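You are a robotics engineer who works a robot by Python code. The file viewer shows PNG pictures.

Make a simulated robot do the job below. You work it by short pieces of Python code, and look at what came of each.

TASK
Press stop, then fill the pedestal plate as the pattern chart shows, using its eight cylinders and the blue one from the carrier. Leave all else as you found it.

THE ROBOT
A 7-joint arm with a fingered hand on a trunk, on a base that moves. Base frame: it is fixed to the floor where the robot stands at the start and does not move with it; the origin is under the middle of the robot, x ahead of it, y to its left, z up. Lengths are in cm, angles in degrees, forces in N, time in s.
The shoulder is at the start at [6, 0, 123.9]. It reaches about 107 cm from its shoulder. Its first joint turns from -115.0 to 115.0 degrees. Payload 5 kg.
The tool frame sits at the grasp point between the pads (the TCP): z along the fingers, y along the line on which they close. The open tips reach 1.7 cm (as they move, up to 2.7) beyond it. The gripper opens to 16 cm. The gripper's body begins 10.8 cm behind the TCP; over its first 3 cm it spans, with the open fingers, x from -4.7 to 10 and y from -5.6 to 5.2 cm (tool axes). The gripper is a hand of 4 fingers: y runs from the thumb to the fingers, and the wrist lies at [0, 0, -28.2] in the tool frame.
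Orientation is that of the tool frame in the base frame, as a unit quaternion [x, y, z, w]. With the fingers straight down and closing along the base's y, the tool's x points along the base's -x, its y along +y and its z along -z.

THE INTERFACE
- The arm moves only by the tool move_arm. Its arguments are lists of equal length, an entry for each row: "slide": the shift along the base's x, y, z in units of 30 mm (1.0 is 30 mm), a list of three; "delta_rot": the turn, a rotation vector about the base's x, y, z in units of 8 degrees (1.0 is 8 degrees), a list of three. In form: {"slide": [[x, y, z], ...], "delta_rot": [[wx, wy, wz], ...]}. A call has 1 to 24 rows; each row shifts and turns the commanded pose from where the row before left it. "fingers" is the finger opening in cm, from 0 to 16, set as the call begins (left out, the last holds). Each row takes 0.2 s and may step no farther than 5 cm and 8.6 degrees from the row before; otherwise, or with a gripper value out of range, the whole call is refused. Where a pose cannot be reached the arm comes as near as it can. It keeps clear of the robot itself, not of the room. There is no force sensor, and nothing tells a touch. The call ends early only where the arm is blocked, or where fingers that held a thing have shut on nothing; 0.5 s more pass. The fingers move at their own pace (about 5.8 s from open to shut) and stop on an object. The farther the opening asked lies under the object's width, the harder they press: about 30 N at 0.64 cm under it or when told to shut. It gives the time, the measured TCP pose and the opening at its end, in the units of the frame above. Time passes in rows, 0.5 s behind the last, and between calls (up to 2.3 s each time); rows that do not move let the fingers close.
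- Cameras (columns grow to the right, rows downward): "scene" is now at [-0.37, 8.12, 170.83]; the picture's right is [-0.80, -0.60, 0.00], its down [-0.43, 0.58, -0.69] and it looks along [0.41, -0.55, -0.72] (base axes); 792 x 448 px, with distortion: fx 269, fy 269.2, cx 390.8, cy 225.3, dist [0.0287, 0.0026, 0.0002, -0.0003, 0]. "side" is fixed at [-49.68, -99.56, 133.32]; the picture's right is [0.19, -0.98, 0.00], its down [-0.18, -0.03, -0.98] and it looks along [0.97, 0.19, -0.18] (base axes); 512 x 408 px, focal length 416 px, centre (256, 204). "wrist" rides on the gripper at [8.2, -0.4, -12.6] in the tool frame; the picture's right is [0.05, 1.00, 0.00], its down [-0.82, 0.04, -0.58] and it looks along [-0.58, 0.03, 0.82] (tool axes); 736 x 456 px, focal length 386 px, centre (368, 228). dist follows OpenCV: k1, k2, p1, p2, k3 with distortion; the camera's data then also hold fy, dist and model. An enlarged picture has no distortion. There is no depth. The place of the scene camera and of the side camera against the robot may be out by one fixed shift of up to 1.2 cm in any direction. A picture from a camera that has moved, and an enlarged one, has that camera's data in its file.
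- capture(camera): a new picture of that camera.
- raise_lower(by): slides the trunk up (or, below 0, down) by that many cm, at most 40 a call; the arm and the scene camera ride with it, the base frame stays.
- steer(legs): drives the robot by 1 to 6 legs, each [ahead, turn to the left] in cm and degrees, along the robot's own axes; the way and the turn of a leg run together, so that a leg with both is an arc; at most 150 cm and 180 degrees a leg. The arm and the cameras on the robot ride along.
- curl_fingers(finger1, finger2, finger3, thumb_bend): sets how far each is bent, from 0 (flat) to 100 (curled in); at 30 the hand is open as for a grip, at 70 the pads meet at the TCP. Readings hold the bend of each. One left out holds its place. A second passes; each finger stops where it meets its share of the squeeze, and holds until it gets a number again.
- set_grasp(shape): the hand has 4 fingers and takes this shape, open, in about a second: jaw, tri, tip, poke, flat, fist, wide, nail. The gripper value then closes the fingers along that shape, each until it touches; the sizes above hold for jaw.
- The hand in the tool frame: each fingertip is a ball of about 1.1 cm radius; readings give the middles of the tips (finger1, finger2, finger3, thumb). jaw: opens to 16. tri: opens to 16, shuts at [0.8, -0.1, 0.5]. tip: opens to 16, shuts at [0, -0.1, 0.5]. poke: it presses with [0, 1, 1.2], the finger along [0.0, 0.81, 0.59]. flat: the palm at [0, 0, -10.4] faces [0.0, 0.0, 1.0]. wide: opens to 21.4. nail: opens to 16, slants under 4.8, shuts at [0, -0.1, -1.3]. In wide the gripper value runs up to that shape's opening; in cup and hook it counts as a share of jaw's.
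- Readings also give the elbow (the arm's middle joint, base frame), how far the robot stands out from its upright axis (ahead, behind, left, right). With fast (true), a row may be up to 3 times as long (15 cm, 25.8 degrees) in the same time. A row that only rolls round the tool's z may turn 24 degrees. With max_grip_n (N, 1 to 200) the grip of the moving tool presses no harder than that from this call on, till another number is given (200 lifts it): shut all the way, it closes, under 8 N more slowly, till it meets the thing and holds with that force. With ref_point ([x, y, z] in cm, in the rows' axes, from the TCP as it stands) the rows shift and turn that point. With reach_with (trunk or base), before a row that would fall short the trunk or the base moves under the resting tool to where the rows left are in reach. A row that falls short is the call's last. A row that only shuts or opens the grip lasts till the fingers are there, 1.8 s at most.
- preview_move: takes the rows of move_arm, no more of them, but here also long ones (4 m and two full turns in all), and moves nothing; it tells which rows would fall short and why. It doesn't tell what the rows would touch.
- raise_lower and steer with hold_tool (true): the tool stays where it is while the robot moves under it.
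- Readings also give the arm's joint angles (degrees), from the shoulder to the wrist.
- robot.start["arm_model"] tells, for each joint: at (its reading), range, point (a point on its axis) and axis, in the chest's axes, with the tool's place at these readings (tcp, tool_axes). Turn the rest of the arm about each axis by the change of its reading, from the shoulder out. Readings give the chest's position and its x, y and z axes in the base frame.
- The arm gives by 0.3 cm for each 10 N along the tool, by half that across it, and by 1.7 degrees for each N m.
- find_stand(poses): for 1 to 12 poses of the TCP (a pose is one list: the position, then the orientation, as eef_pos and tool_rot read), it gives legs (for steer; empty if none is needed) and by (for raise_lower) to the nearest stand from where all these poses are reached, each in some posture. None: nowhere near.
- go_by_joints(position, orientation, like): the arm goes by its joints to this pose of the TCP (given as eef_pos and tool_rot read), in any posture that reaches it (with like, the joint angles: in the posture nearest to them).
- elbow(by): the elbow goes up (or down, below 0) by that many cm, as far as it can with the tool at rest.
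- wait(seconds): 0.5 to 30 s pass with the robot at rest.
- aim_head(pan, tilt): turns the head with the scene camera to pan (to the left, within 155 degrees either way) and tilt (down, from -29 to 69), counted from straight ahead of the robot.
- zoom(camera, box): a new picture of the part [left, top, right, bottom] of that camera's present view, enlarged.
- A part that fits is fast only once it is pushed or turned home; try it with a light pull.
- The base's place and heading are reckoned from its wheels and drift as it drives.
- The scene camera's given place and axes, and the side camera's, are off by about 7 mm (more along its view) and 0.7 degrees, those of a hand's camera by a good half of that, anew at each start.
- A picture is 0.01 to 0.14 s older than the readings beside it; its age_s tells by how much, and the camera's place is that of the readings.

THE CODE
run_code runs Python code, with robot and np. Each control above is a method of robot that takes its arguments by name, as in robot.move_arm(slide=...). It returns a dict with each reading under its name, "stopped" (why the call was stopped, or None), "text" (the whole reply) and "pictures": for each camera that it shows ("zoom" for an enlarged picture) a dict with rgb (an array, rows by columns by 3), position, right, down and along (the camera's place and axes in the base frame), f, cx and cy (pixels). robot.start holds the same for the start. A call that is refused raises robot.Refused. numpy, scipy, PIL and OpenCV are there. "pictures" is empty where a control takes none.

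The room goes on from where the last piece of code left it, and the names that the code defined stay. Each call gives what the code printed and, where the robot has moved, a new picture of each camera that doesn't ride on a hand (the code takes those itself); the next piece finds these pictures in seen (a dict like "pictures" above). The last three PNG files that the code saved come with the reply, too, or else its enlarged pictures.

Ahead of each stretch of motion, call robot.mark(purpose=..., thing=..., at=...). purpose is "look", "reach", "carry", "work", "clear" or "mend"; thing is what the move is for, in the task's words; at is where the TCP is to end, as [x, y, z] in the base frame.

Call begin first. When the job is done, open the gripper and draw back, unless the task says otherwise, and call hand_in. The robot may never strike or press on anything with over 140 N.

Request:
begin()

```text
The code runs in /workdir/runs/start0.
time_s: 0.0
eef_pos: [48.14, -25.38, 132.68]
tool_rot: [0.002, 1.0, 0.0, 0.0]
gripper_width: 16.01
shape: jaw
bend: [30.0, 30.0, 30.0, 30.0]
fingertips: [[3.01, 8.98, 0.74], [-0.03, 8.98, 0.73], [-2.98, 9.0, 0.67], [0.02, -9.24, 0.36]]
joint angles: [52.0, 9.3, 24.0, 88.0, -34.7, 100.5, -148.7]
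elbow: [13.39, -6.7, 161.55]
trunk travel left (down, up): [-84.8, 14.2]
robot x, y, heading: [0.12, -0.19, -0.3]
stands out: [54.7, 30.2, 34.5, 36.2]
chest position: [0.02, -0.05, 123.88]
chest axes: [[1.0, 0.0, 0.0], [0.0, 1.0, 0.0], [0.0, 0.0, 1.0]]
head pan, tilt: [-53.3, 46.5]
at 0 s; pictures: scene, side
```

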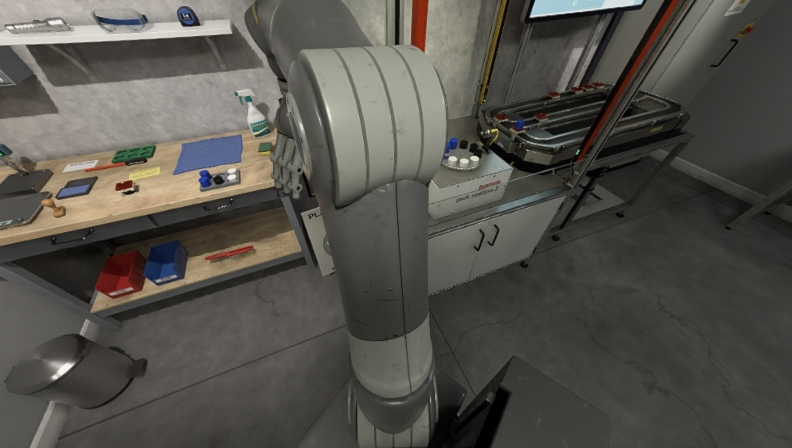

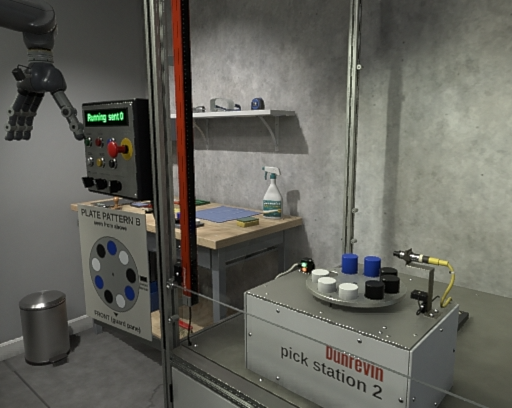

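```python
from PIL import Image
import cv2, json
def save(p,name):
    Image.fromarray(p['rgb']).save(name)
print({k:(v if k!='pictures' else list(v)) for k,v in robot.start.items()})
z1=robot.zoom(camera='side',box=[60,195,170,350])['pictures']['zoom'];save(z1,'a.png')
z2=robot.zoom(camera='side',box=[70,90,170,210])['pictures']['zoom'];save(z2,'b.png')
z3=robot.zoom(camera='side',box=[285,230,465,330])['pictures']['zoom'];save(z3,'c.png')
print({k:v for k,v in z1.items() if k!='rgb'})
```

```text
{'stopped': None, 'text': 'time_s: 0.0\neef_pos: [48.14, -25.38, 132.68]\ntool_rot: [0.002, 1.0, 0.0, 0.0]\ngripper_width: 16.01\nshape: jaw\nbend: [30.0, 30.0, 30.0, 30.0]\nfingertips: [[3.01, 8.98, 0.74], [-0.03, 8.98, 0.73], [-2.98, 9.0, 0.67], [0.02, -9.24, 0.36]]\njoint angles: [52.0, 9.3, 24.0, 88.0, -34.7, 100.5, -148.7]\nelbow: [13.39, -6.7, 161.55]\ntrunk travel left (down, up): [-84.8, 14.2]\nrobot x, y, heading: [0.12, -0.19, -0.3]\nstands out: [54.7, 30.2, 34.5, 36.2]\nchest position: [0.02, -0.05, 123.88]\nchest axes: [[1.0, 0.0, 0.0], [0.0, 1.0, 0.0], [0.0, 0.0, 1.0]]\nhead pan, tilt: [-53.3, 46.5]', 'time_s': 0.0, 'eef_pos': [48.14, -25.38, 132.68], 'tool_rot': [0.002, 1.0, 0.0, 0.0], 'gripper_width': 16.01, 'shape': 'jaw', 'bend': [30.0, 30.0, 30.0, 30.0], 'fingertips': [[3.01, 8.98, 0.74], [-0.03, 8.98, 0.73], [-2.98, 9.0, 0.67], [0.02, -9.24, 0.36]], 'joint angles': [52.0, 9.3, 24.0, 88.0, -34.7, 100.5, -148.7], 'elbow': [13.39, -6.7, 161.55], 'trunk travel left (down, up)': [-84.8, 14.2], 'robot x, y, heading': [0.12, -0.19, -0.3], 'stands out': [54.7, 30.2, 34.5, 36.2], 'chest position': [0.02, -0.05, 123.88], 'chest axes': [[1.0, 0.0, 0.0], [0.0, 1.0, 0.0], [0.0, 0.0, 1.0]], 'head pan, tilt': [-53.3, 46.5], 'pictures': ['scene', 'wrist', 'side'], 'arm_model':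 {'at': [51.98, 9.31, 24.04, 88.01, -34.75, 100.45, -148.72], 'range': [[-112.0, 112.0], [-18.0, 155.0], [-147.0, 147.0], [2.0, 147.0], [-164.0, 164.0], [-164.0, 164.0], [-172.0, 172.0]], 'point': [[6.0, 0.0, -9.99], [6.0, 0.0, 0.01], [7.15, -1.48, 11.46], [13.31, -6.74, 37.6], [24.64, -13.01, 40.1], [48.14, -25.39, 37.07], [48.15, -25.39, 30.07]], 'axis': [[0.0, 0.0, -1.0], [0.7878, 0.6159, 0.0], [0.0996, -0.1275, 0.9868], [0.4718, 0.8792, 0.0659], [0.879, -0.4632, -0.1133], [0.7412, 0.4489, -0.4991], [0.0012, 0.0005, -1.0]], 'slides': [False, False, False, False, False, False, False], 'tcp': [48.18, -25.38, 8.89], 'tool_axes': [[-1.0, 0.0013, -0.0012], [0.0013, 1.0, 0.0005], [0.0012, 0.0005, -1.0]]}}
{'position': array([-49.68, -99.56, 133.32]), 'right': array([ 0.1895, -0.9819,  0.    ]), 'down': array([-0.1756, -0.0339, -0.9839]), 'along': array([ 0.966 ,  0.1865, -0.1788]), 'f': 1094.6, 'cx': 627.1, 'cy': 23.7, 'age_s': 0.107}
at 0 s; pictures: a.png, b.png, c.png
```

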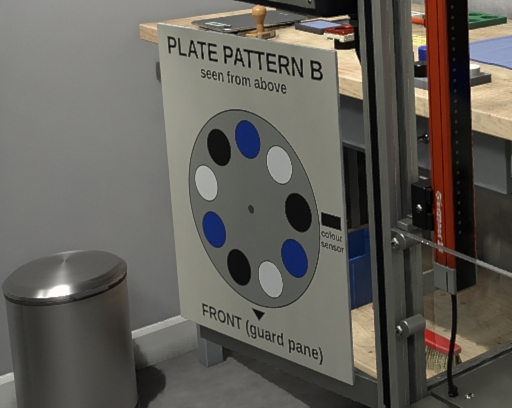

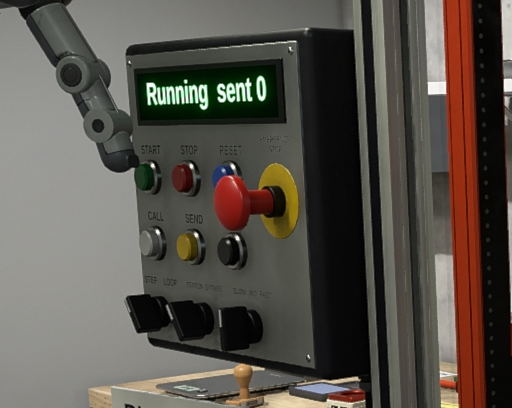

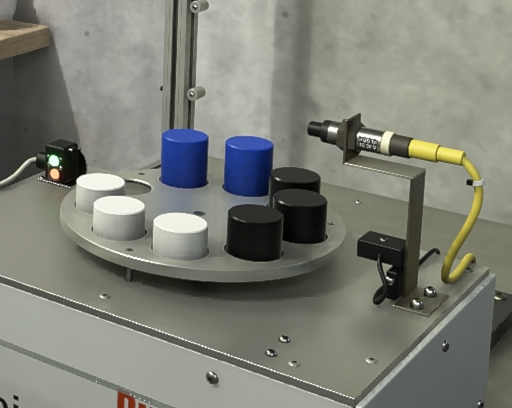

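```python
z1=robot.zoom(camera='scene',box=[420,60,700,220])['pictures']['zoom'];save(z1,'a.png')
z2=robot.zoom(camera='scene',box=[430,100,570,180])['pictures']['zoom'];save(z2,'b.png')
w=robot.capture(camera='wrist')['pictures']['wrist'];save(w,'c.png')
print({k:v for k,v in w.items() if k!='rgb'})
print({k:v for k,v in z1.items() if k!='rgb'})
print({k:v for k,v in robot.start['pictures']['scene'].items() if k!='rgb'})
P0=dict(robot.start['pictures']); sz1=z1; sz2=z2; w0=w
```

```text
{'position': array([ 39.96, -25.76, 145.23]), 'right': array([-4.990e-02,  9.987e-01,  3.000e-04]), 'down': array([0.8142, 0.0405, 0.5791]), 'along': array([ 0.5784,  0.0292, -0.8152]), 'f': 386.3, 'cx': 368.0, 'cy': 228.0, 'age_s': 0.106}
{'position': array([ -0.37,   8.12, 170.83]), 'right': array([-0.8014, -0.5981,  0.    ]), 'down': array([-0.4336,  0.5809, -0.6889]), 'along': array([ 0.412 , -0.5521, -0.7249]), 'f': 760.1, 'cx': -65.6, 'cy': 461.5, 'age_s': 0.106}
{'position': array([ -0.37,   8.12, 170.83]), 'right': array([-0.8014, -0.5981,  0.    ]), 'down': array([-0.4336,  0.5809, -0.6889]), 'along': array([ 0.412 , -0.5521, -0.7249]), 'f': 269.0, 'cx': 390.8, 'cy': 225.3, 'fy': 269.2, 'dist': array([ 0.0287,  0.0026,  0.0002, -0.0003,  0.    ]), 'model': 'radial', 'age_s': 0.106}
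at 0 s; pictures: a.png, b.png, c.png
```

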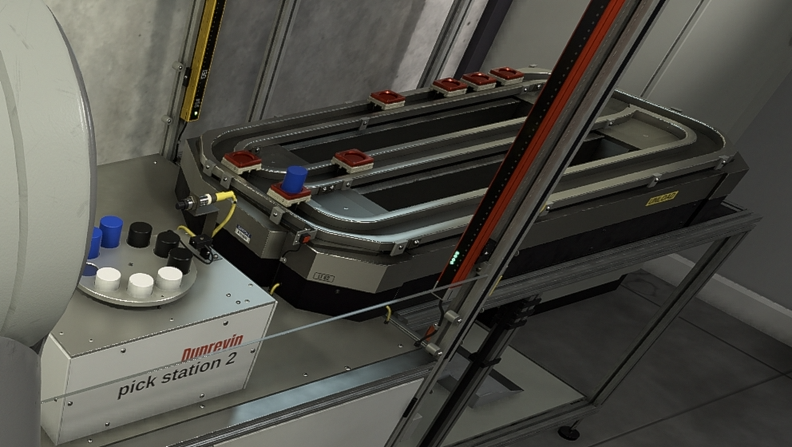

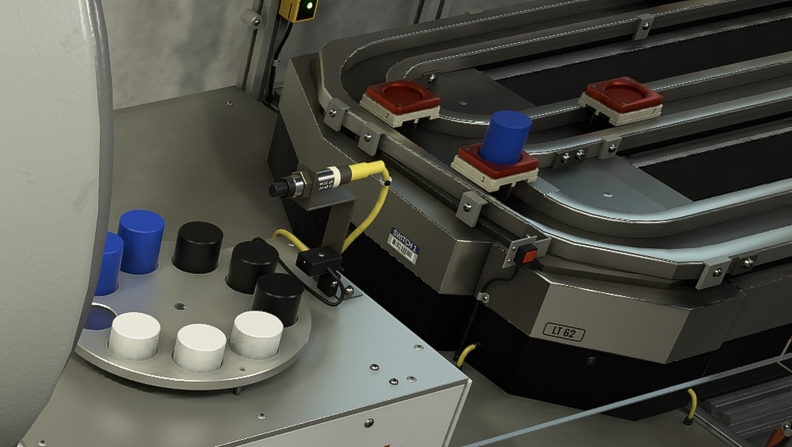

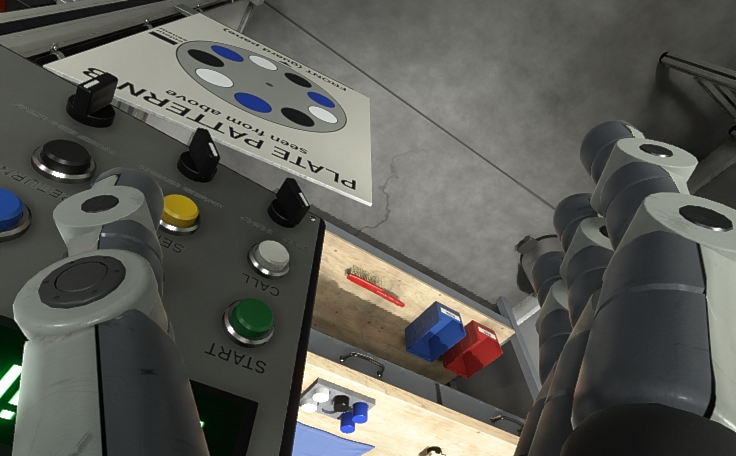

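```python
def ray(p,u,v):
    fx=p['f']; fy=p.get('fy',fx)
    if 'dist' in p:
        K=np.array([[fx,0,p['cx']],[0,fy,p['cy']],[0,0,1]])
        x,y=cv2.undistortPoints(np.array([[[u,v]]],float),K,np.array(p['dist']))[0,0]
    else:
        x=(u-p['cx'])/fx;y=(v-p['cy'])/fy
    d=np.array(p['along'])+x*np.array(p['right'])+y*np.array(p['down'])
    return np.array(p['position'],float),d/np.linalg.norm(d)
def tri(*rs):
    A=np.zeros((3,3));b=np.zeros(3)
    for o,d in rs:
        M=np.eye(3)-np.outer(d,d);A+=M;b+=M@o
    X=np.linalg.solve(A,b)
    return X,[round(float(np.linalg.norm(np.cross(X-o,d))),2) for o,d in rs]
def onz(p,u,v,z):
    o,d=ray(p,u,v);return o+d*(z-o[2])/d[2]
def proj(p,X):
    q=np.array(X,float)-p['position'];z=q@p['along'];x=q@p['right']/z;y=q@p['down']/z
    if 'dist' in p:
        k1,k2,p1,p2,k3=p['dist'];r2=x*x+y*y;s=1+k1*r2+k2*r2*r2
        x,y=x*s+2*p1*x*y+p2*(r2+2*x*x),y*s+p1*(r2+2*y*y)+2*p2*x*y
    return np.stack([p['cx']+p['f']*x,p['cy']+p.get('fy',p['f'])*y],-1)
np.set_printoptions(precision=2,suppress=True,linewidth=150)
pairs={'w1':((100,182),(135,322)),'w2':((119,205),(199,335)),'w3':((181,222),(257,322)),'k1':((255,214),(278,284)),'k2':((301,198),(253,251)),'k3':((295,176),(198,233)),'b1':((249,144),(141,221)),'c':((199,213),(180,306)),'sensor tip':((311,129),(273,191)),'box corner':((350,408),(470,383))}
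for k,(a,b) in pairs.items():
    print(k,*tri(ray(z3,*a),ray(sz2,*b)))
zp=robot.zoom(camera='side',box=[70,90,170,210])['pictures']['zoom']
for k,(a,b) in {'start':((143,176),(252,317)),'call':((148,244),(272,253)),'send':((186,247),(180,207)),'ret':((227,251),(65,155)),'reset':((222,179),(0,205))}.items():
    print(k,*tri(ray(zp,*a),ray(w0,*b)))
a=robot.zoom(camera='side',box=[130,0,512,408])['pictures']['zoom'];save(a,'a.png')
b=robot.zoom(camera='scene',box=[380,0,792,330])['pictures']['zoom'];save(b,'b.png')
c=robot.zoom(camera='scene',box=[100,100,380,300])['pictures']['zoom'];save(c,'c.png')
```

```text
w1 [ 42.05 -96.8  101.08] [0.07, 0.07]
w2 [ 36.98 -98.39 101.06] [0.01, 0.01]
w3 [  33.92 -102.89  101.2 ] [0.04, 0.04]
k1 [  34.59 -108.11  101.97] [0.01, 0.01]
k2 [  38.58 -111.77  101.99] [0.0, 0.0]
k3 [  43.91 -111.95  101.87] [0.02, 0.02]
b1 [  48.1  -108.71  103.03] [0.02, 0.02]
c [  41.39 -104.53   99.15] [0.07, 0.07]
sensor tip [  38.26 -112.15  107.52] [0.04, 0.04]
box corner [  17.76 -112.33   96.63] [0.07, 0.07]
start [ 56.82 -31.18 129.99] [0.49, 0.49]
call [ 56.82 -31.21 124.34] [0.44, 0.44]
send [ 53.36 -36.68 124.42] [0.37, 0.37]
ret [ 49.97 -42.24 124.56] [0.46, 0.46]
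reset [ 50.08 -41.97 129.94] [0.31, 0.31]
at 0 s; pictures: a.png, b.png, c.png
```

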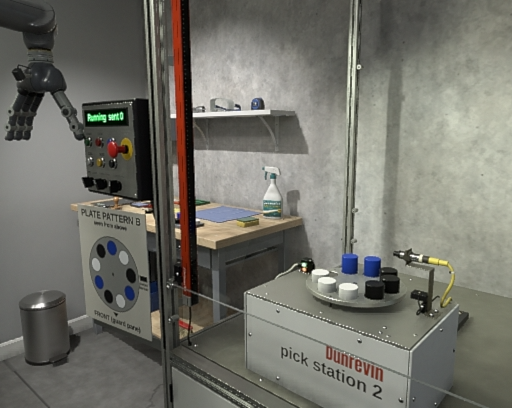

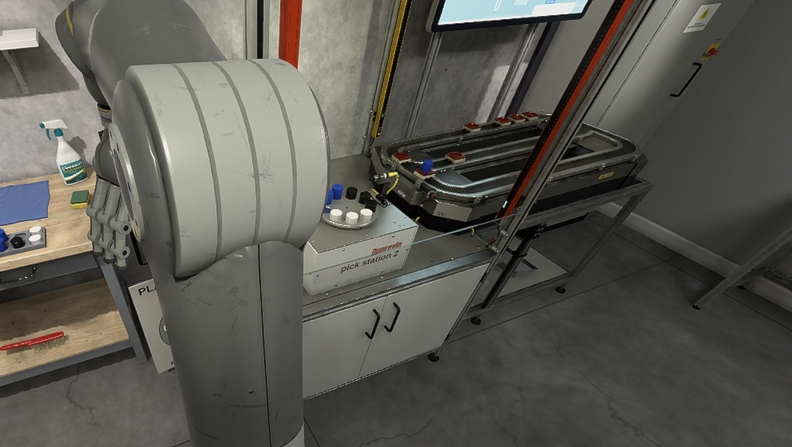

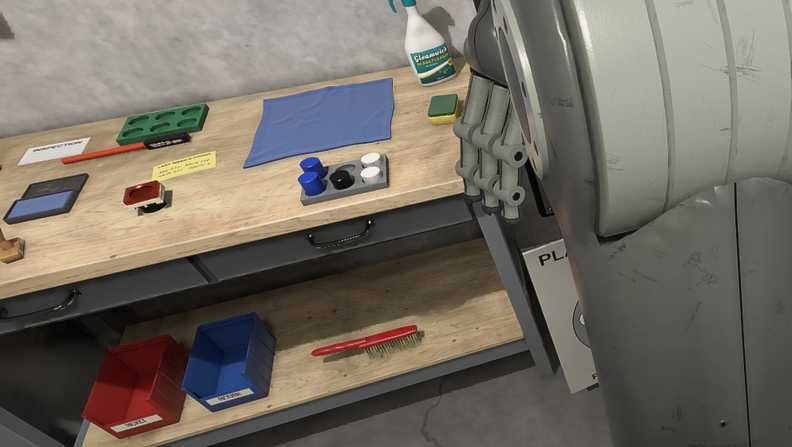

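```python
a=robot.zoom(camera='scene',box=[110,155,180,195])['pictures']['zoom'];save(a,'a.png')
b=robot.zoom(camera='scene',box=[510,0,660,60])['pictures']['zoom'];save(b,'b.png')
c=robot.zoom(camera='side',box=[140,250,340,408])['pictures']['zoom'];save(c,'c.png')
```

```text
at 0 s; pictures: a.png, b.png, c.png
```

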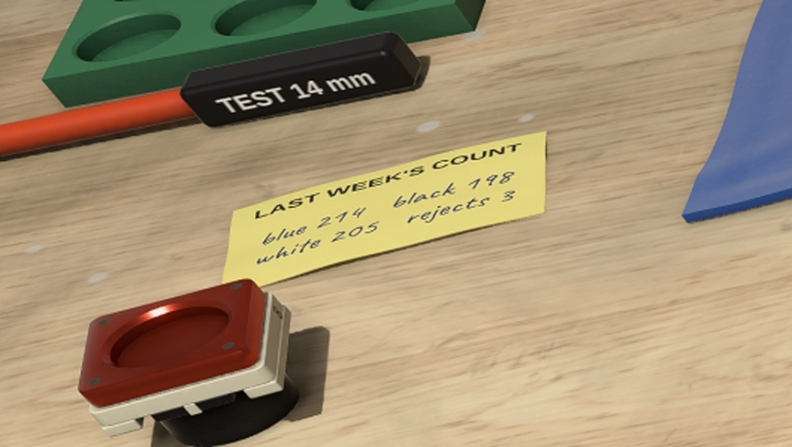

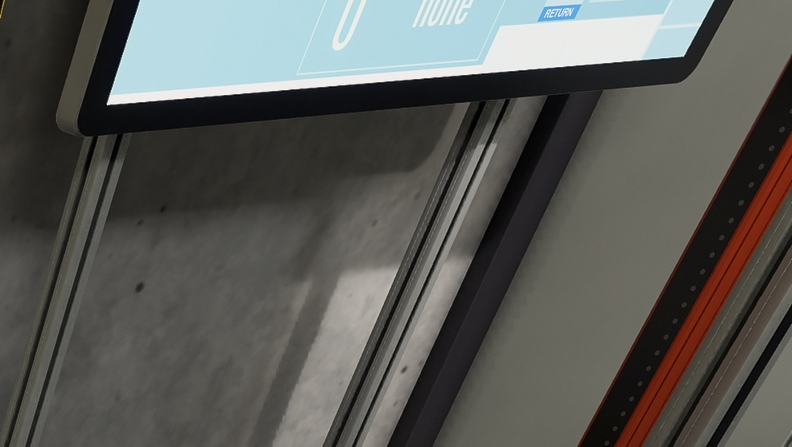

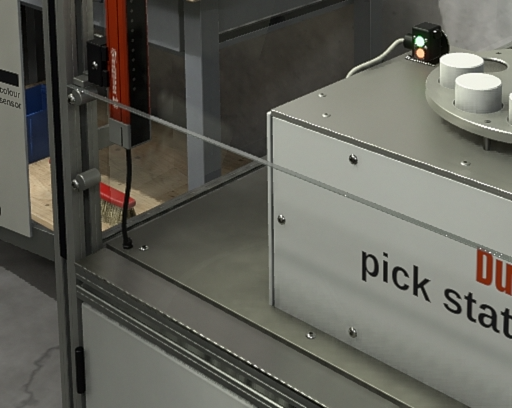

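```python
U=np.array([-0.53,-0.848,0]);V=np.array([0.848,-0.53,0]);Z=np.array([0,0,1.])
def st(X): X=np.array(X,float); return np.stack([X@U,X@V,X@Z],-1)
def plane(p,a,b):
    o,d1=ray(p,*a);_,d2=ray(p,*b);n=np.cross(d1,d2);return o,n/np.linalg.norm(n)
def hit(r,pl): o,d=r;q,n=pl;return o+d*((q-o)@n)/(d@n)
pl=plane(sz1,(40,402),(490,277))
for uv in [(85,90),(270,163),(510,264)]: print('pane',st(hit(ray(c,*uv),pl)))
pl=plane(c,(85,90),(510,264))
for uv in [(40,402),(490,277)]: print('pane',st(hit(ray(sz1,*uv),pl)))
print('box',st(onz(c,272,112,96.63)),st([17.76,-112.33,96.63]), st(onz(z3,490,268,96.63)))
for z in (96,98,100,102,104): print(z,st(onz(sz2,511,121,z)))
robot.mark(purpose='look',thing='the cell opening above the guard pane',at=robot.start['eef_pos'])
r=robot.aim_head(pan=-75,tilt=18);print(r['text'])
```

```text
pane [31.24 66.78 96.45]
pane [56.02 66.37 97.08]
pane [77.28 67.1  96.5 ]
pane [37.63 66.82 96.45]
pane [125.81  67.43  96.55]
box [48.19 74.63 96.63] [85.84 74.6  96.63] [ 85.2  101.41  96.63]
96 [122.17 113.23  96.  ]
98 [118.73 110.08  98.  ]
100 [115.28 106.93 100.  ]
102 [111.84 103.78 102.  ]
104 [108.39 100.63 104.  ]
time_s: 1.3
eef_pos: [48.15, -25.39, 132.68]
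tool_rot: [0.002, 1.0, 0.0, 0.0]
gripper_width: 16.01
shape: jaw
bend: [30.0, 30.0, 30.0, 30.0]
fingertips: [[3.01, 8.98, 0.74], [-0.03, 8.98, 0.73], [-2.98, 9.0, 0.67], [0.02, -9.24, 0.36]]
joint angles: [52.0, 9.3, 24.0, 88.0, -34.7, 100.5, -148.7]
elbow: [13.39, -6.7, 161.55]
trunk travel left (down, up): [-84.8, 14.2]
robot x, y, heading: [0.12, -0.19, -0.3]
stands out: [54.7, 30.2, 34.5, 36.2]
chest position: [0.02, -0.05, 123.87]
chest axes: [[1.0, 0.0, 0.0], [0.0, 1.0, 0.0], [0.0, 0.0, 1.0]]
head pan, tilt: [-75.0, 18.0]
at 1 s; pictures: scene, side
```

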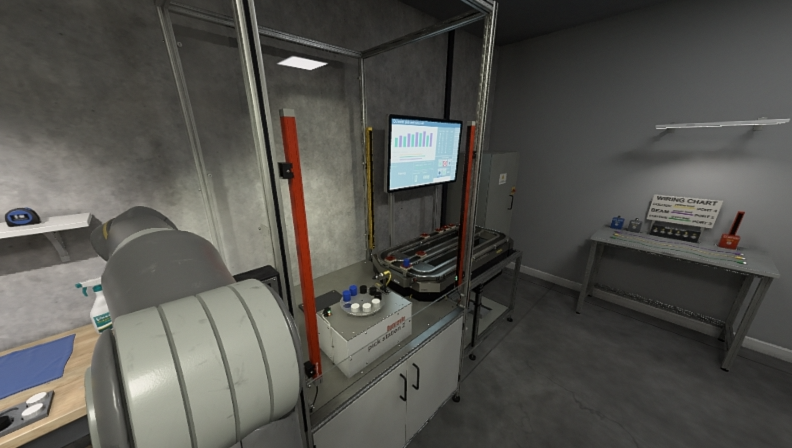

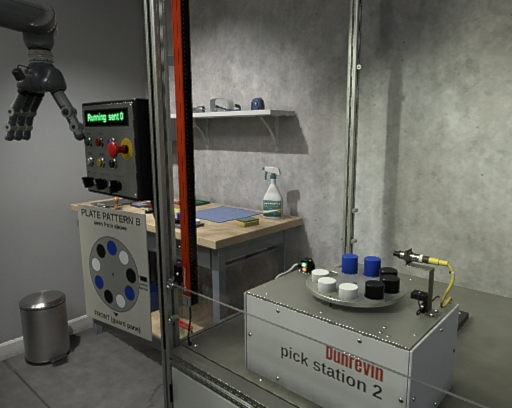

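```python
S1=seen['scene'];print({k:v for k,v in S1.items() if k!='rgb'})
a1=robot.zoom(camera='scene',box=[360,105,500,200])['pictures']['zoom'];save(a1,'a.png')
b1=robot.zoom(camera='scene',box=[290,230,480,380])['pictures']['zoom'];save(b1,'b.png')
c1=robot.zoom(camera='scene',box=[315,245,445,320])['pictures']['zoom'];save(c1,'c.png')
```

```text
{'position': array([ -3.07,   4.79, 176.08]), 'right': array([-0.97, -0.26,  0.  ]), 'down': array([-0.08,  0.3 , -0.95]), 'along': array([ 0.25, -0.92, -0.31]), 'f': 269.0, 'cx': 390.8, 'cy': 225.3, 'fy': 269.2, 'dist': array([ 0.03,  0.  ,  0.  , -0.  ,  0.  ]), 'model': 'radial', 'age_s': 0.098}
at 1 s; pictures: a.png, b.png, c.png
```

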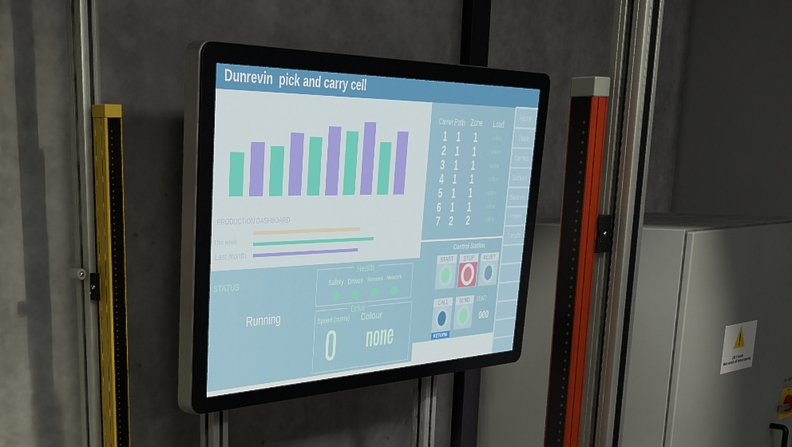

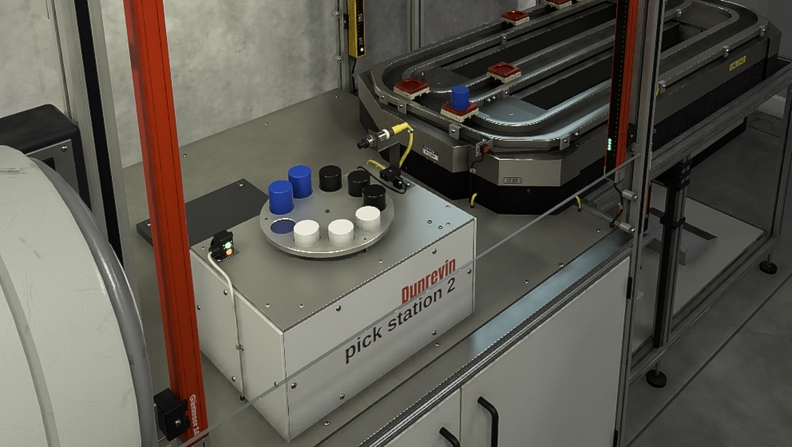

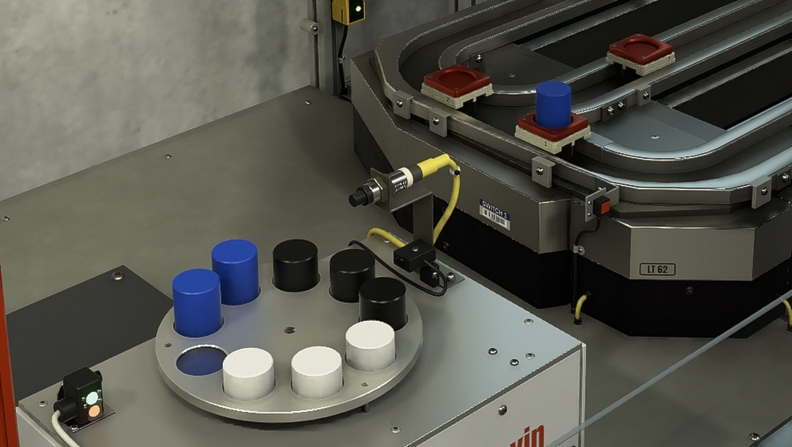

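```python
robot.mark(purpose='reach',thing='stop button',at=[51.5,-35.4,130.0])
r=robot.set_grasp(shape='poke');print(r['text'])
a=robot.zoom(camera='side',box=[0,30,180,210])['pictures']['zoom'];save(a,'a.png')
w1=robot.capture(camera='wrist')['pictures']['wrist'];save(w1,'b.png')
```

```text
time_s: 2.9
eef_pos: [48.15, -25.39, 132.69]
tool_rot: [0.002, 1.0, 0.0, 0.0]
gripper_width: 0.01
shape: poke
bend: [80.0, 78.0, 80.0, 36.0]
fingertips: [[3.0, 1.19, -3.51], [-0.07, 1.63, -3.42], [-2.98, 1.15, -3.49], [-0.03, 0.02, 0.19]]
joint angles: [52.0, 9.3, 24.0, 88.0, -34.7, 100.5, -148.7]
elbow: [13.39, -6.7, 161.55]
trunk travel left (down, up): [-84.8, 14.2]
robot x, y, heading: [0.12, -0.19, -0.3]
stands out: [54.7, 30.2, 34.5, 34.5]
chest position: [0.03, -0.06, 123.88]
chest axes: [[1.0, 0.0, 0.0], [0.0, 1.0, 0.0001], [0.0, -0.0001, 1.0]]
head pan, tilt: [-75.0, 18.0]
at 3 s; pictures: scene, side, a.png, b.png
```

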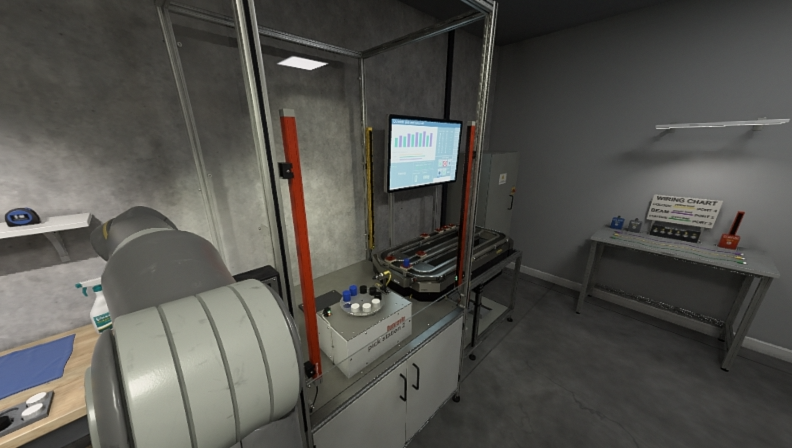

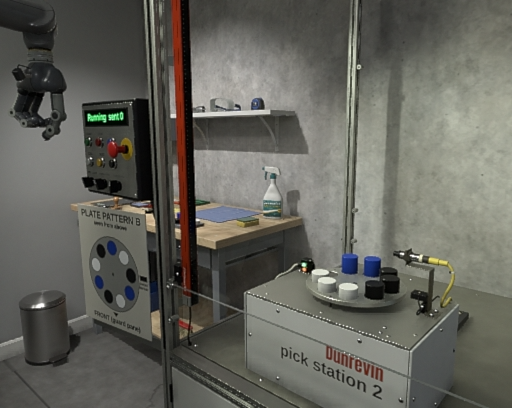

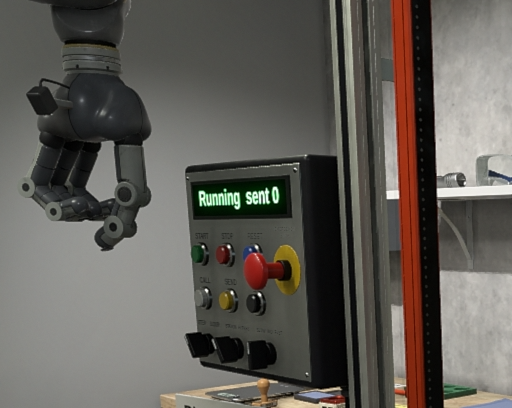

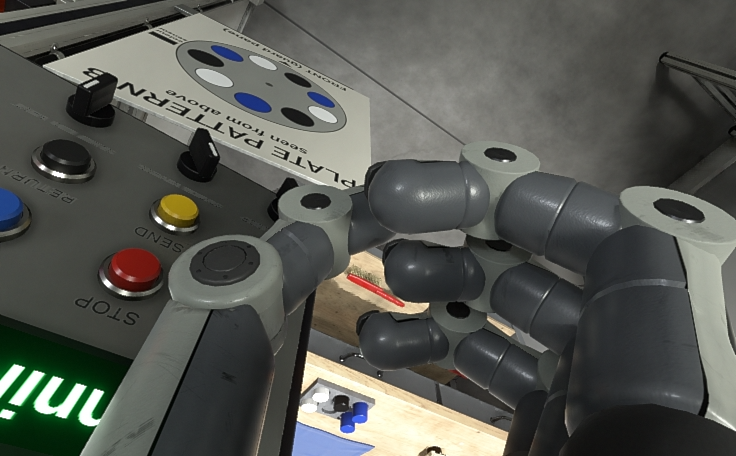

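```python
from scipy.spatial.transform import Rotation as Rot, Slerp
last=r
zw=robot.zoom(camera='wrist',box=[0,120,330,340])['pictures']['zoom'];save(zw,'a.png')
zs=robot.zoom(camera='side',box=[70,120,155,188])['pictures']['zoom'];save(zs,'b.png')
X,e=tri(ray(w1,135,268),ray(zp,181,178));print(X,st(X),e)
print('estop base',st(hit(ray(zp,281,201),(V*66.3,V))))
def fromst(u,v,z): return u*U+v*V+z*Z
U=U/np.linalg.norm(U);V=V/np.linalg.norm(V)
t=np.radians(15)
zt=np.cos(t)*V-np.sin(t)*Z; yt=-U; xt=np.cross(yt,zt)
Rp=Rot.from_matrix(np.stack([xt,yt,zt],1))
def rows_from(ps,Rs):
    sl=[((ps[i+1]-ps[i])/3).tolist() for i in range(len(ps)-1)]
    dr=[(np.degrees((Rs[i+1]*Rs[i].inv()).as_rotvec())/8).tolist() for i in range(len(ps)-1)]
    return dict(slide=sl,delta_rot=dr)
def line(p0,R0,p1,R1,step=4.0,ang=7.5,n=None):
    p0=np.array(p0,float);p1=np.array(p1,float)
    a=np.degrees((R1*R0.inv()).magnitude())
    n=n or max(1,int(np.ceil(max(np.linalg.norm(p1-p0)/step,a/ang))))
    s=np.linspace(0,1,n+1);sl=Slerp([0,1],Rot.concatenate([R0,R1]))
    return rows_from([p0+(p1-p0)*k for k in s],[sl(k) for k in s])
def pose(r): return np.array(r['eef_pos'],float),Rot.from_quat(r['tool_rot'])
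STOP=X
rw=line(*pose(last),STOP-V*5.0,Rp)
print(len(rw['slide']));print(robot.preview_move(**rw)['text'])
```

```text
[ 53.4  -36.68 130.01] [  2.8   64.72 130.01] [0.5, 0.5]
estop base [ 14.34  66.3  128.15]
11
every row is in reach
fingertips at the last pose, as now bent (base frame): [[46.3, -30.9, 128.2], [47.2, -30.8, 131.1], [47.6, -31.7, 134.0], [49.3, -34.2, 130.1]]
at 3 s; pictures: scene, side, a.png, b.png
```

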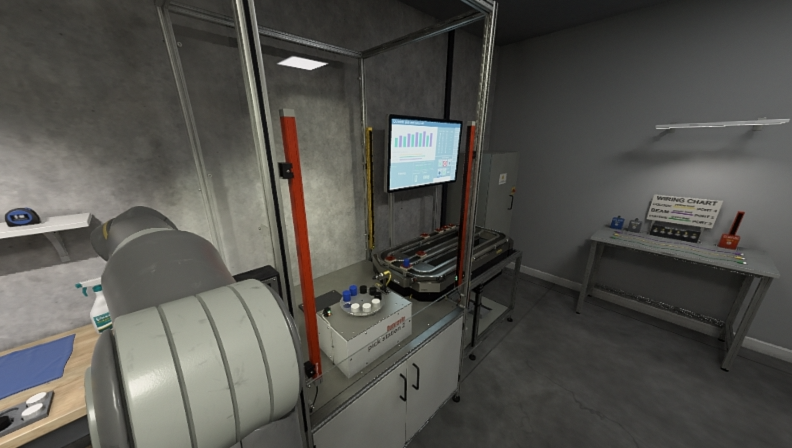

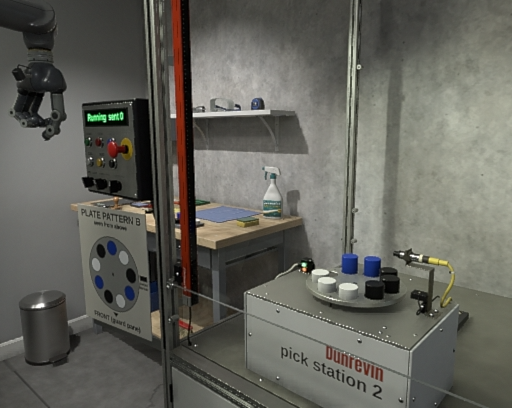

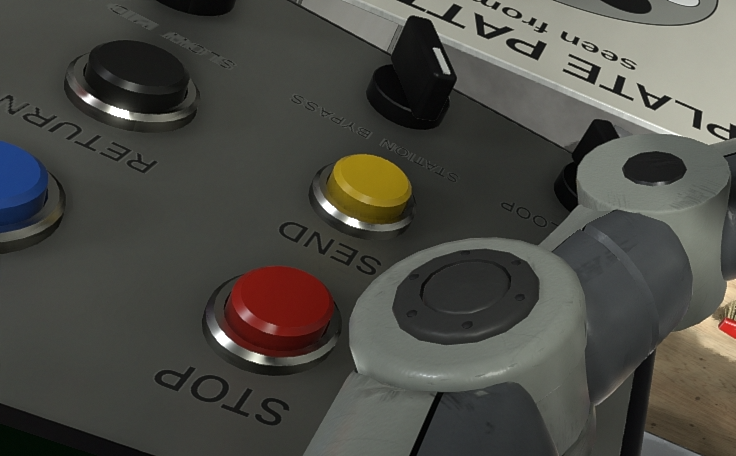

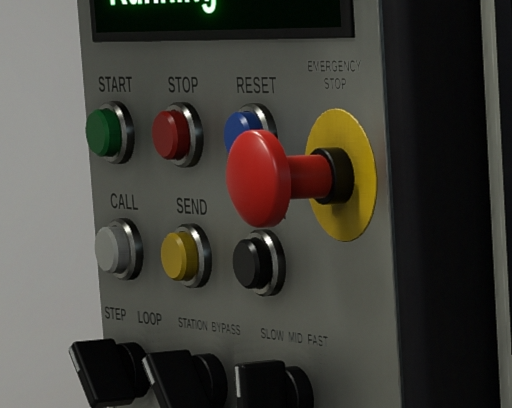

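```python
def tips(r):
    p,R=pose(r);return p+R.apply(np.array(r['fingertips']))
print(proj(a,tips(last)))
def brief(r):
    print({k:r[k] for k in ['stopped','time_s','eef_pos','tool_rot','gripper_width','bend','fingertips','joint angles','elbow','robot x, y, heading','stands out','chest position'] if k in r})
robot.mark(purpose='reach',thing='stop button',at=(STOP-V*5.0).round(1).tolist())
last=robot.move_arm(**rw);brief(last);print(list(last['pictures']))
w2=robot.capture(camera='wrist')['pictures']['wrist'];save(w2,'a.png')
zs2=robot.zoom(camera='side',box=[55,110,140,178])['pictures']['zoom'];save(zs2,'b.png')
print(proj(w2,STOP),proj(w2,tips(last)),proj(zs2,tips(last)),proj(zs2,STOP))
```

```text
[[ 77.98 196.81]
 [ 93.61 198.35]
 [114.27 198.35]
 [108.61 230.29]]
{'stopped': None, 'time_s': 9.2, 'eef_pos': [49.13, -34.13, 130.18], 'tool_rot': [0.217, 0.764, -0.168, 0.584], 'gripper_width': 0.01, 'bend': [81.0, 80.0, 81.0, 35.0], 'fingertips': [[3.07, 1.4, -3.84], [0.04, 1.33, -3.86], [-2.98, 1.4, -3.93], [0.0, -0.09, 0.34]], 'joint angles': [112.0, 97.1, 119.8, 144.7, -162.1, 90.2, -55.6], 'elbow': [-5.34, -37.15, 121.01], 'robot x, y, heading': [0.12, -0.19, -0.3], 'stands out': [51.3, 30.2, 34.5, 44.8], 'chest position': [0.02, -0.06, 123.9]}
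[]
[367.22 181.76] [[424.01 200.97]
 [408.52 285.82]
 [401.08 350.19]
 [363.7  210.76]] [[ 41.97 232.27]
 [ 55.28 162.33]
 [ 65.97  92.32]
 [165.94 185.97]] [265.66 185.47]
at 9 s; pictures: scene, side, a.png, b.png
```

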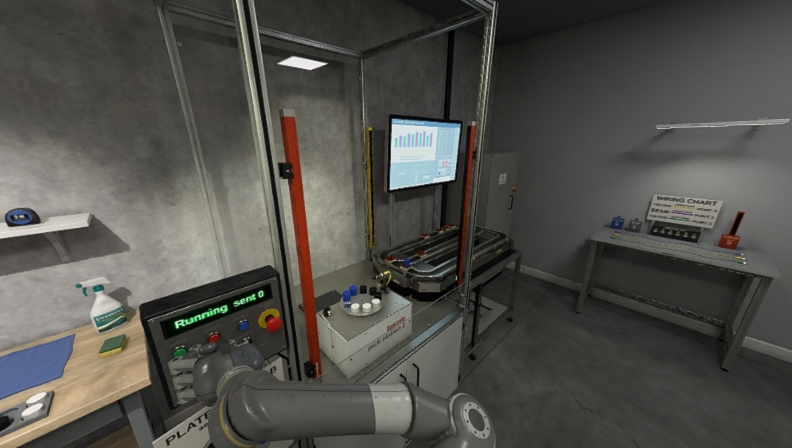

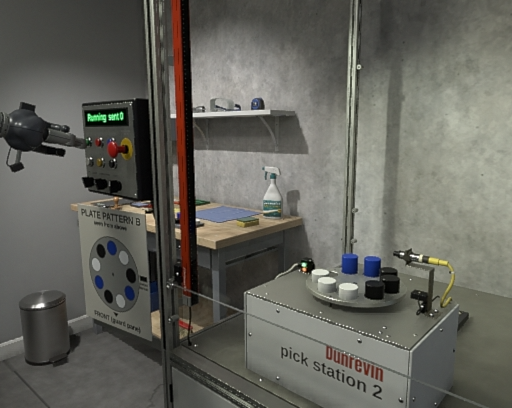

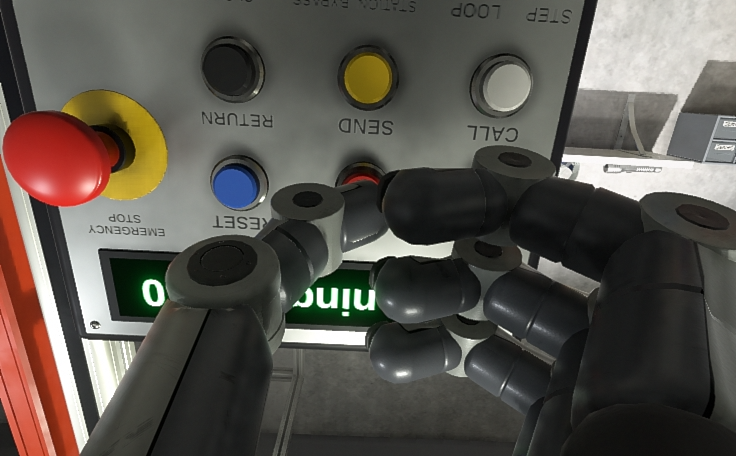

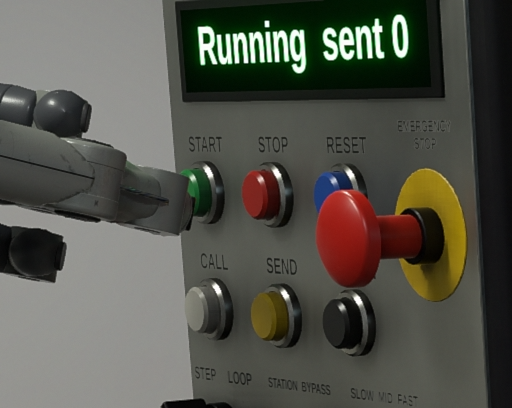

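```python
for k,(p,aa,bb) in {'send':(zw,(371,178),(368,77)),'ret':(zw,(137,67),(228,65)),'stop':(zw,(281,296),(363,189)),'call':(w0,(273,252),(506,87))}.items():
    X,e=tri(ray(p,*aa),ray(w2,*bb));print(k,st(X),e)
print(st(tips(last)))
```

```text
send [  3.    64.57 125.07] [0.03, 0.03]
ret [  9.47  64.86 124.89] [0.01, 0.01]
stop [  3.01  64.65 130.38] [0.01, 0.01]
call [ -3.4   64.47 125.16] [0.02, 0.02]
[[  1.52  55.24 128.22]
 [  1.58  56.01 131.15]
 [  1.5   56.73 134.08]
 [  2.99  60.08 130.09]]
at 9 s; pictures: none, as the robot has not moved
```

```python
p,R=pose(last)
offs=[(0,0),(1.6,0.2),(2.9,0.3),(3.5,0.3),(3.9,0.3),(4.15,0.3)]
ps=[p+V*a_+Z*b_ for a_,b_ in offs]
robot.mark(purpose='work',thing='stop button',at=ps[-1].round(1).tolist())
last=robot.move_arm(**rows_from(ps,[R]*len(ps)));brief(last);print(st(tips(last)))
zs2=robot.zoom(camera='side',box=[55,100,150,178])['pictures']['zoom'];save(zs2,'b.png')
w3=robot.capture(camera='wrist')['pictures']['wrist'];save(w3,'a.png')
```

```text
{'stopped': None, 'time_s': 10.8, 'eef_pos': [51.71, -35.89, 130.5], 'tool_rot': [0.217, 0.765, -0.166, 0.583], 'gripper_width': 0.01, 'bend': [81.0, 80.0, 81.0, 35.0], 'fingertips': [[3.07, 1.4, -3.84], [0.04, 1.33, -3.86], [-2.98, 1.4, -3.93], [-0.02, 0.22, 0.34]], 'joint angles': [108.6, 96.9, 117.9, 139.5, -163.5, 88.2, -56.1], 'elbow': [-2.95, -37.77, 121.27], 'robot x, y, heading': [0.1, -0.19, -0.3], 'stands out': [54.1, 30.2, 34.5, 45.1], 'chest position': [-0.25, 0.03, 124.06]}
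[[  1.65  58.35 128.56]
 [  1.72  59.13 131.48]
 [  1.64  59.86 134.41]
 [  2.81  63.2  130.43]]
at 11 s; pictures: scene, side, b.png, a.png
```

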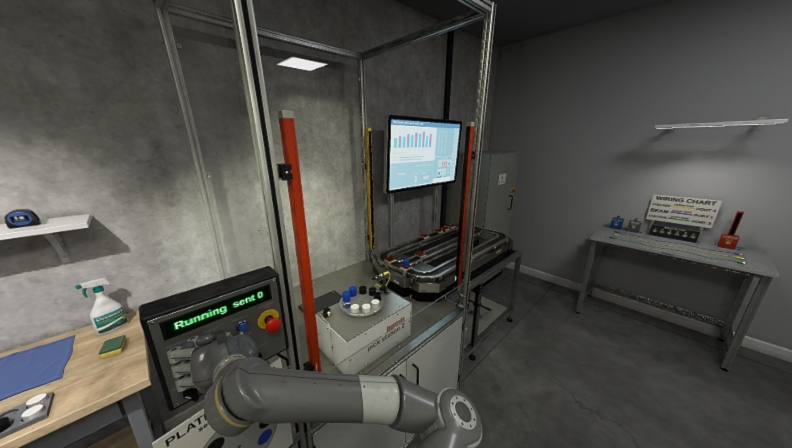

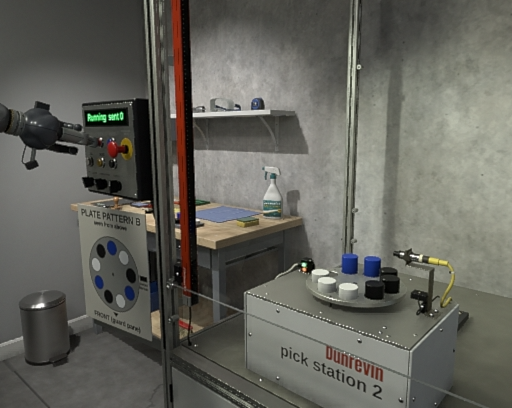

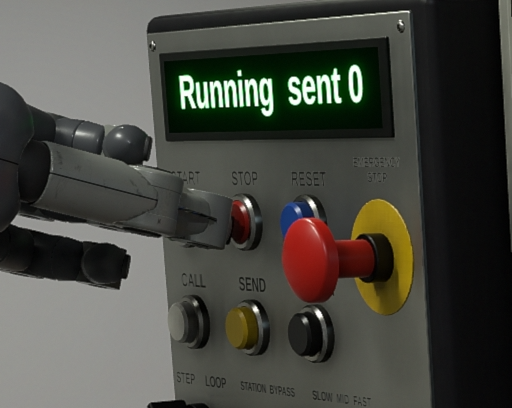

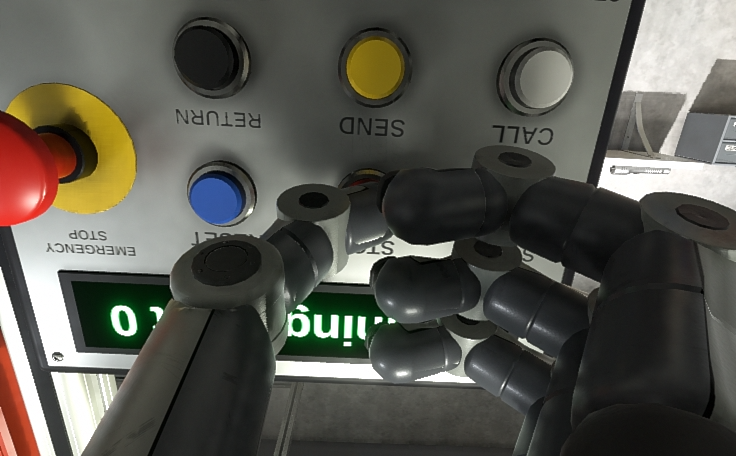

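```python
print(last['text'])
a=robot.zoom(camera='side',box=[80,125,125,161])['pictures']['zoom'];save(a,'a.png')
b=robot.zoom(camera='wrist',box=[290,140,450,260])['pictures']['zoom'];save(b,'b.png')
rr=robot.zoom(camera='scene',box=[360,105,500,200]);save(rr['pictures']['zoom'],'c.png');print(rr['text'])
```

```text
time_s: 10.8
eef_pos: [51.71, -35.89, 130.5]
tool_rot: [0.217, 0.765, -0.166, 0.583]
gripper_width: 0.01
shape: poke
bend: [81.0, 80.0, 81.0, 35.0]
fingertips: [[3.07, 1.4, -3.84], [0.04, 1.33, -3.86], [-2.98, 1.4, -3.93], [-0.02, 0.22, 0.34]]
joint angles: [108.6, 96.9, 117.9, 139.5, -163.5, 88.2, -56.1]
elbow: [-2.95, -37.77, 121.27]
joints allow a turn about the tool's z of: [230.0, -120.0]
trunk travel left (down, up): [-84.8, 14.2]
robot x, y, heading: [0.1, -0.19, -0.3]
stands out: [54.1, 30.2, 34.5, 45.1]
chest position: [-0.25, 0.03, 124.06]
chest axes: [[1.0, -0.0004, 0.002], [0.0004, 1.0, -0.0005], [-0.002, 0.0005, 1.0]]
head pan, tilt: [-75.0, 18.0]
4.74 times; it has an f, cx and cy of its own
at 11 s; pictures: a.png, b.png, c.png
```

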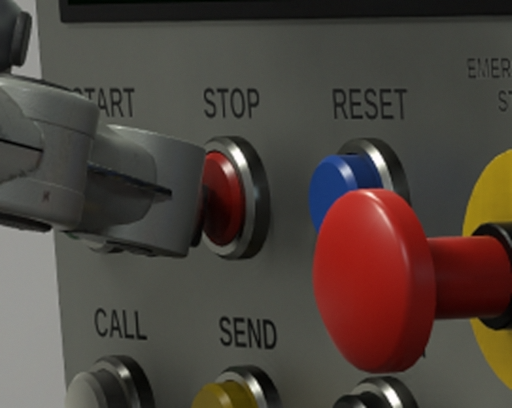

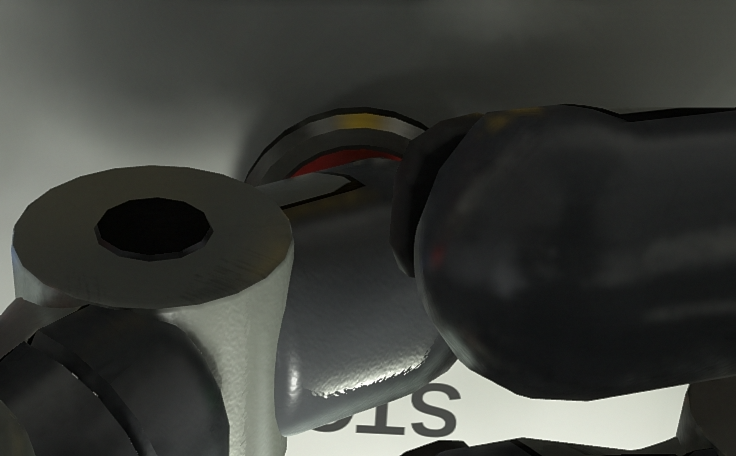

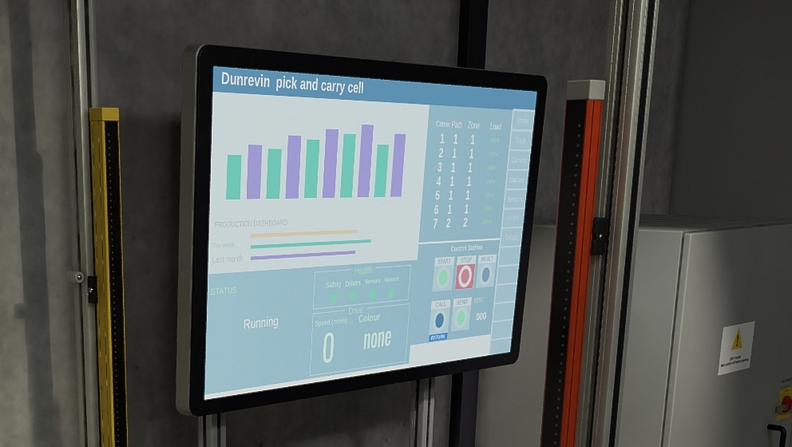

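```python
last=robot.wait(seconds=0.5);brief(last);print(st(tips(last)))
a=robot.zoom(camera='side',box=[70,100,150,165])['pictures']['zoom'];save(a,'a.png')
```

```text
{'stopped': None, 'time_s': 11.3, 'eef_pos': [51.74, -35.86, 130.55], 'tool_rot': [0.217, 0.765, -0.166, 0.583], 'gripper_width': 0.01, 'bend': [81.0, 80.0, 81.0, 35.0], 'fingertips': [[3.07, 1.4, -3.84], [0.04, 1.33, -3.86], [-2.98, 1.4, -3.93], [0.04, 0.25, 0.38]], 'joint angles': [108.6, 96.9, 117.9, 139.6, -163.5, 88.3, -56.1], 'elbow': [-2.95, -37.77, 121.27], 'robot x, y, heading': [0.11, -0.19, -0.3], 'stands out': [54.1, 30.2, 34.5, 45.1], 'chest position': [-0.27, 0.05, 124.07]}
[[  1.61  58.36 128.61]
 [  1.68  59.14 131.53]
 [  1.6   59.87 134.46]
 [  2.74  63.24 130.41]]
at 11 s; pictures: scene, side, a.png
```

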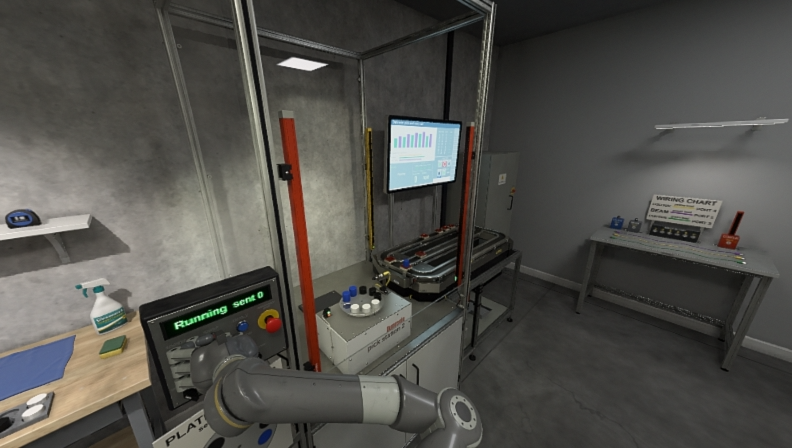

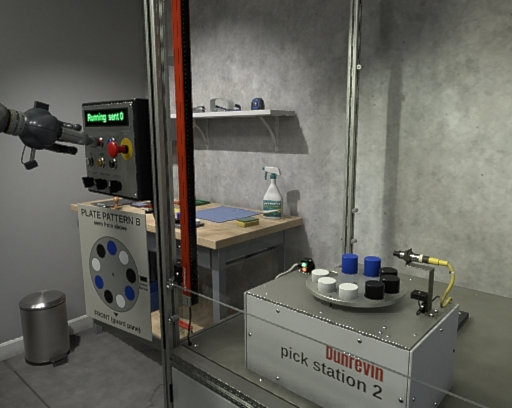

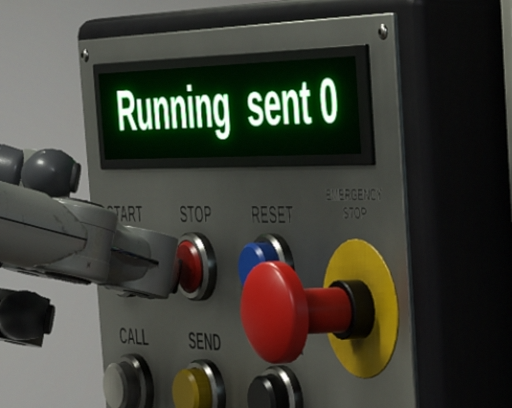

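```python
p,R=pose(last)
ps=[p-V*a_ for a_ in (0,1.5,4.0)]
robot.mark(purpose='clear',thing='stop button',at=(p-V*3).round(1).tolist())
last=robot.move_arm(**rows_from(ps,[R]*len(ps)));brief(last);print(st(tips(last)))
a=robot.zoom(camera='side',box=[70,100,150,165])['pictures']['zoom'];save(a,'a.png')
rr=robot.zoom(camera='scene',box=[360,105,500,200]);save(rr['pictures']['zoom'],'c.png')
```

```text
{'stopped': None, 'time_s': 12.1, 'eef_pos': [49.19, -34.07, 130.49], 'tool_rot': [0.217, 0.763, -0.168, 0.585], 'gripper_width': 0.01, 'bend': [81.0, 80.0, 81.0, 34.0], 'fingertips': [[3.07, 1.4, -3.84], [0.04, 1.33, -3.86], [-2.98, 1.4, -3.93], [-0.02, -0.21, 0.45]], 'joint angles': [112.3, 96.7, 119.6, 144.6, -161.8, 89.5, -55.1], 'elbow': [-5.68, -37.24, 121.6], 'robot x, y, heading': [0.14, -0.19, -0.3], 'stands out': [51.4, 30.2, 34.5, 44.8], 'chest position': [-0.03, 0.04, 124.13]}
[[  1.44  55.26 128.52]
 [  1.5   56.03 131.45]
 [  1.42  56.74 134.38]
 [  3.03  60.21 130.39]]
at 12 s; pictures: scene, side, a.png, c.png
```

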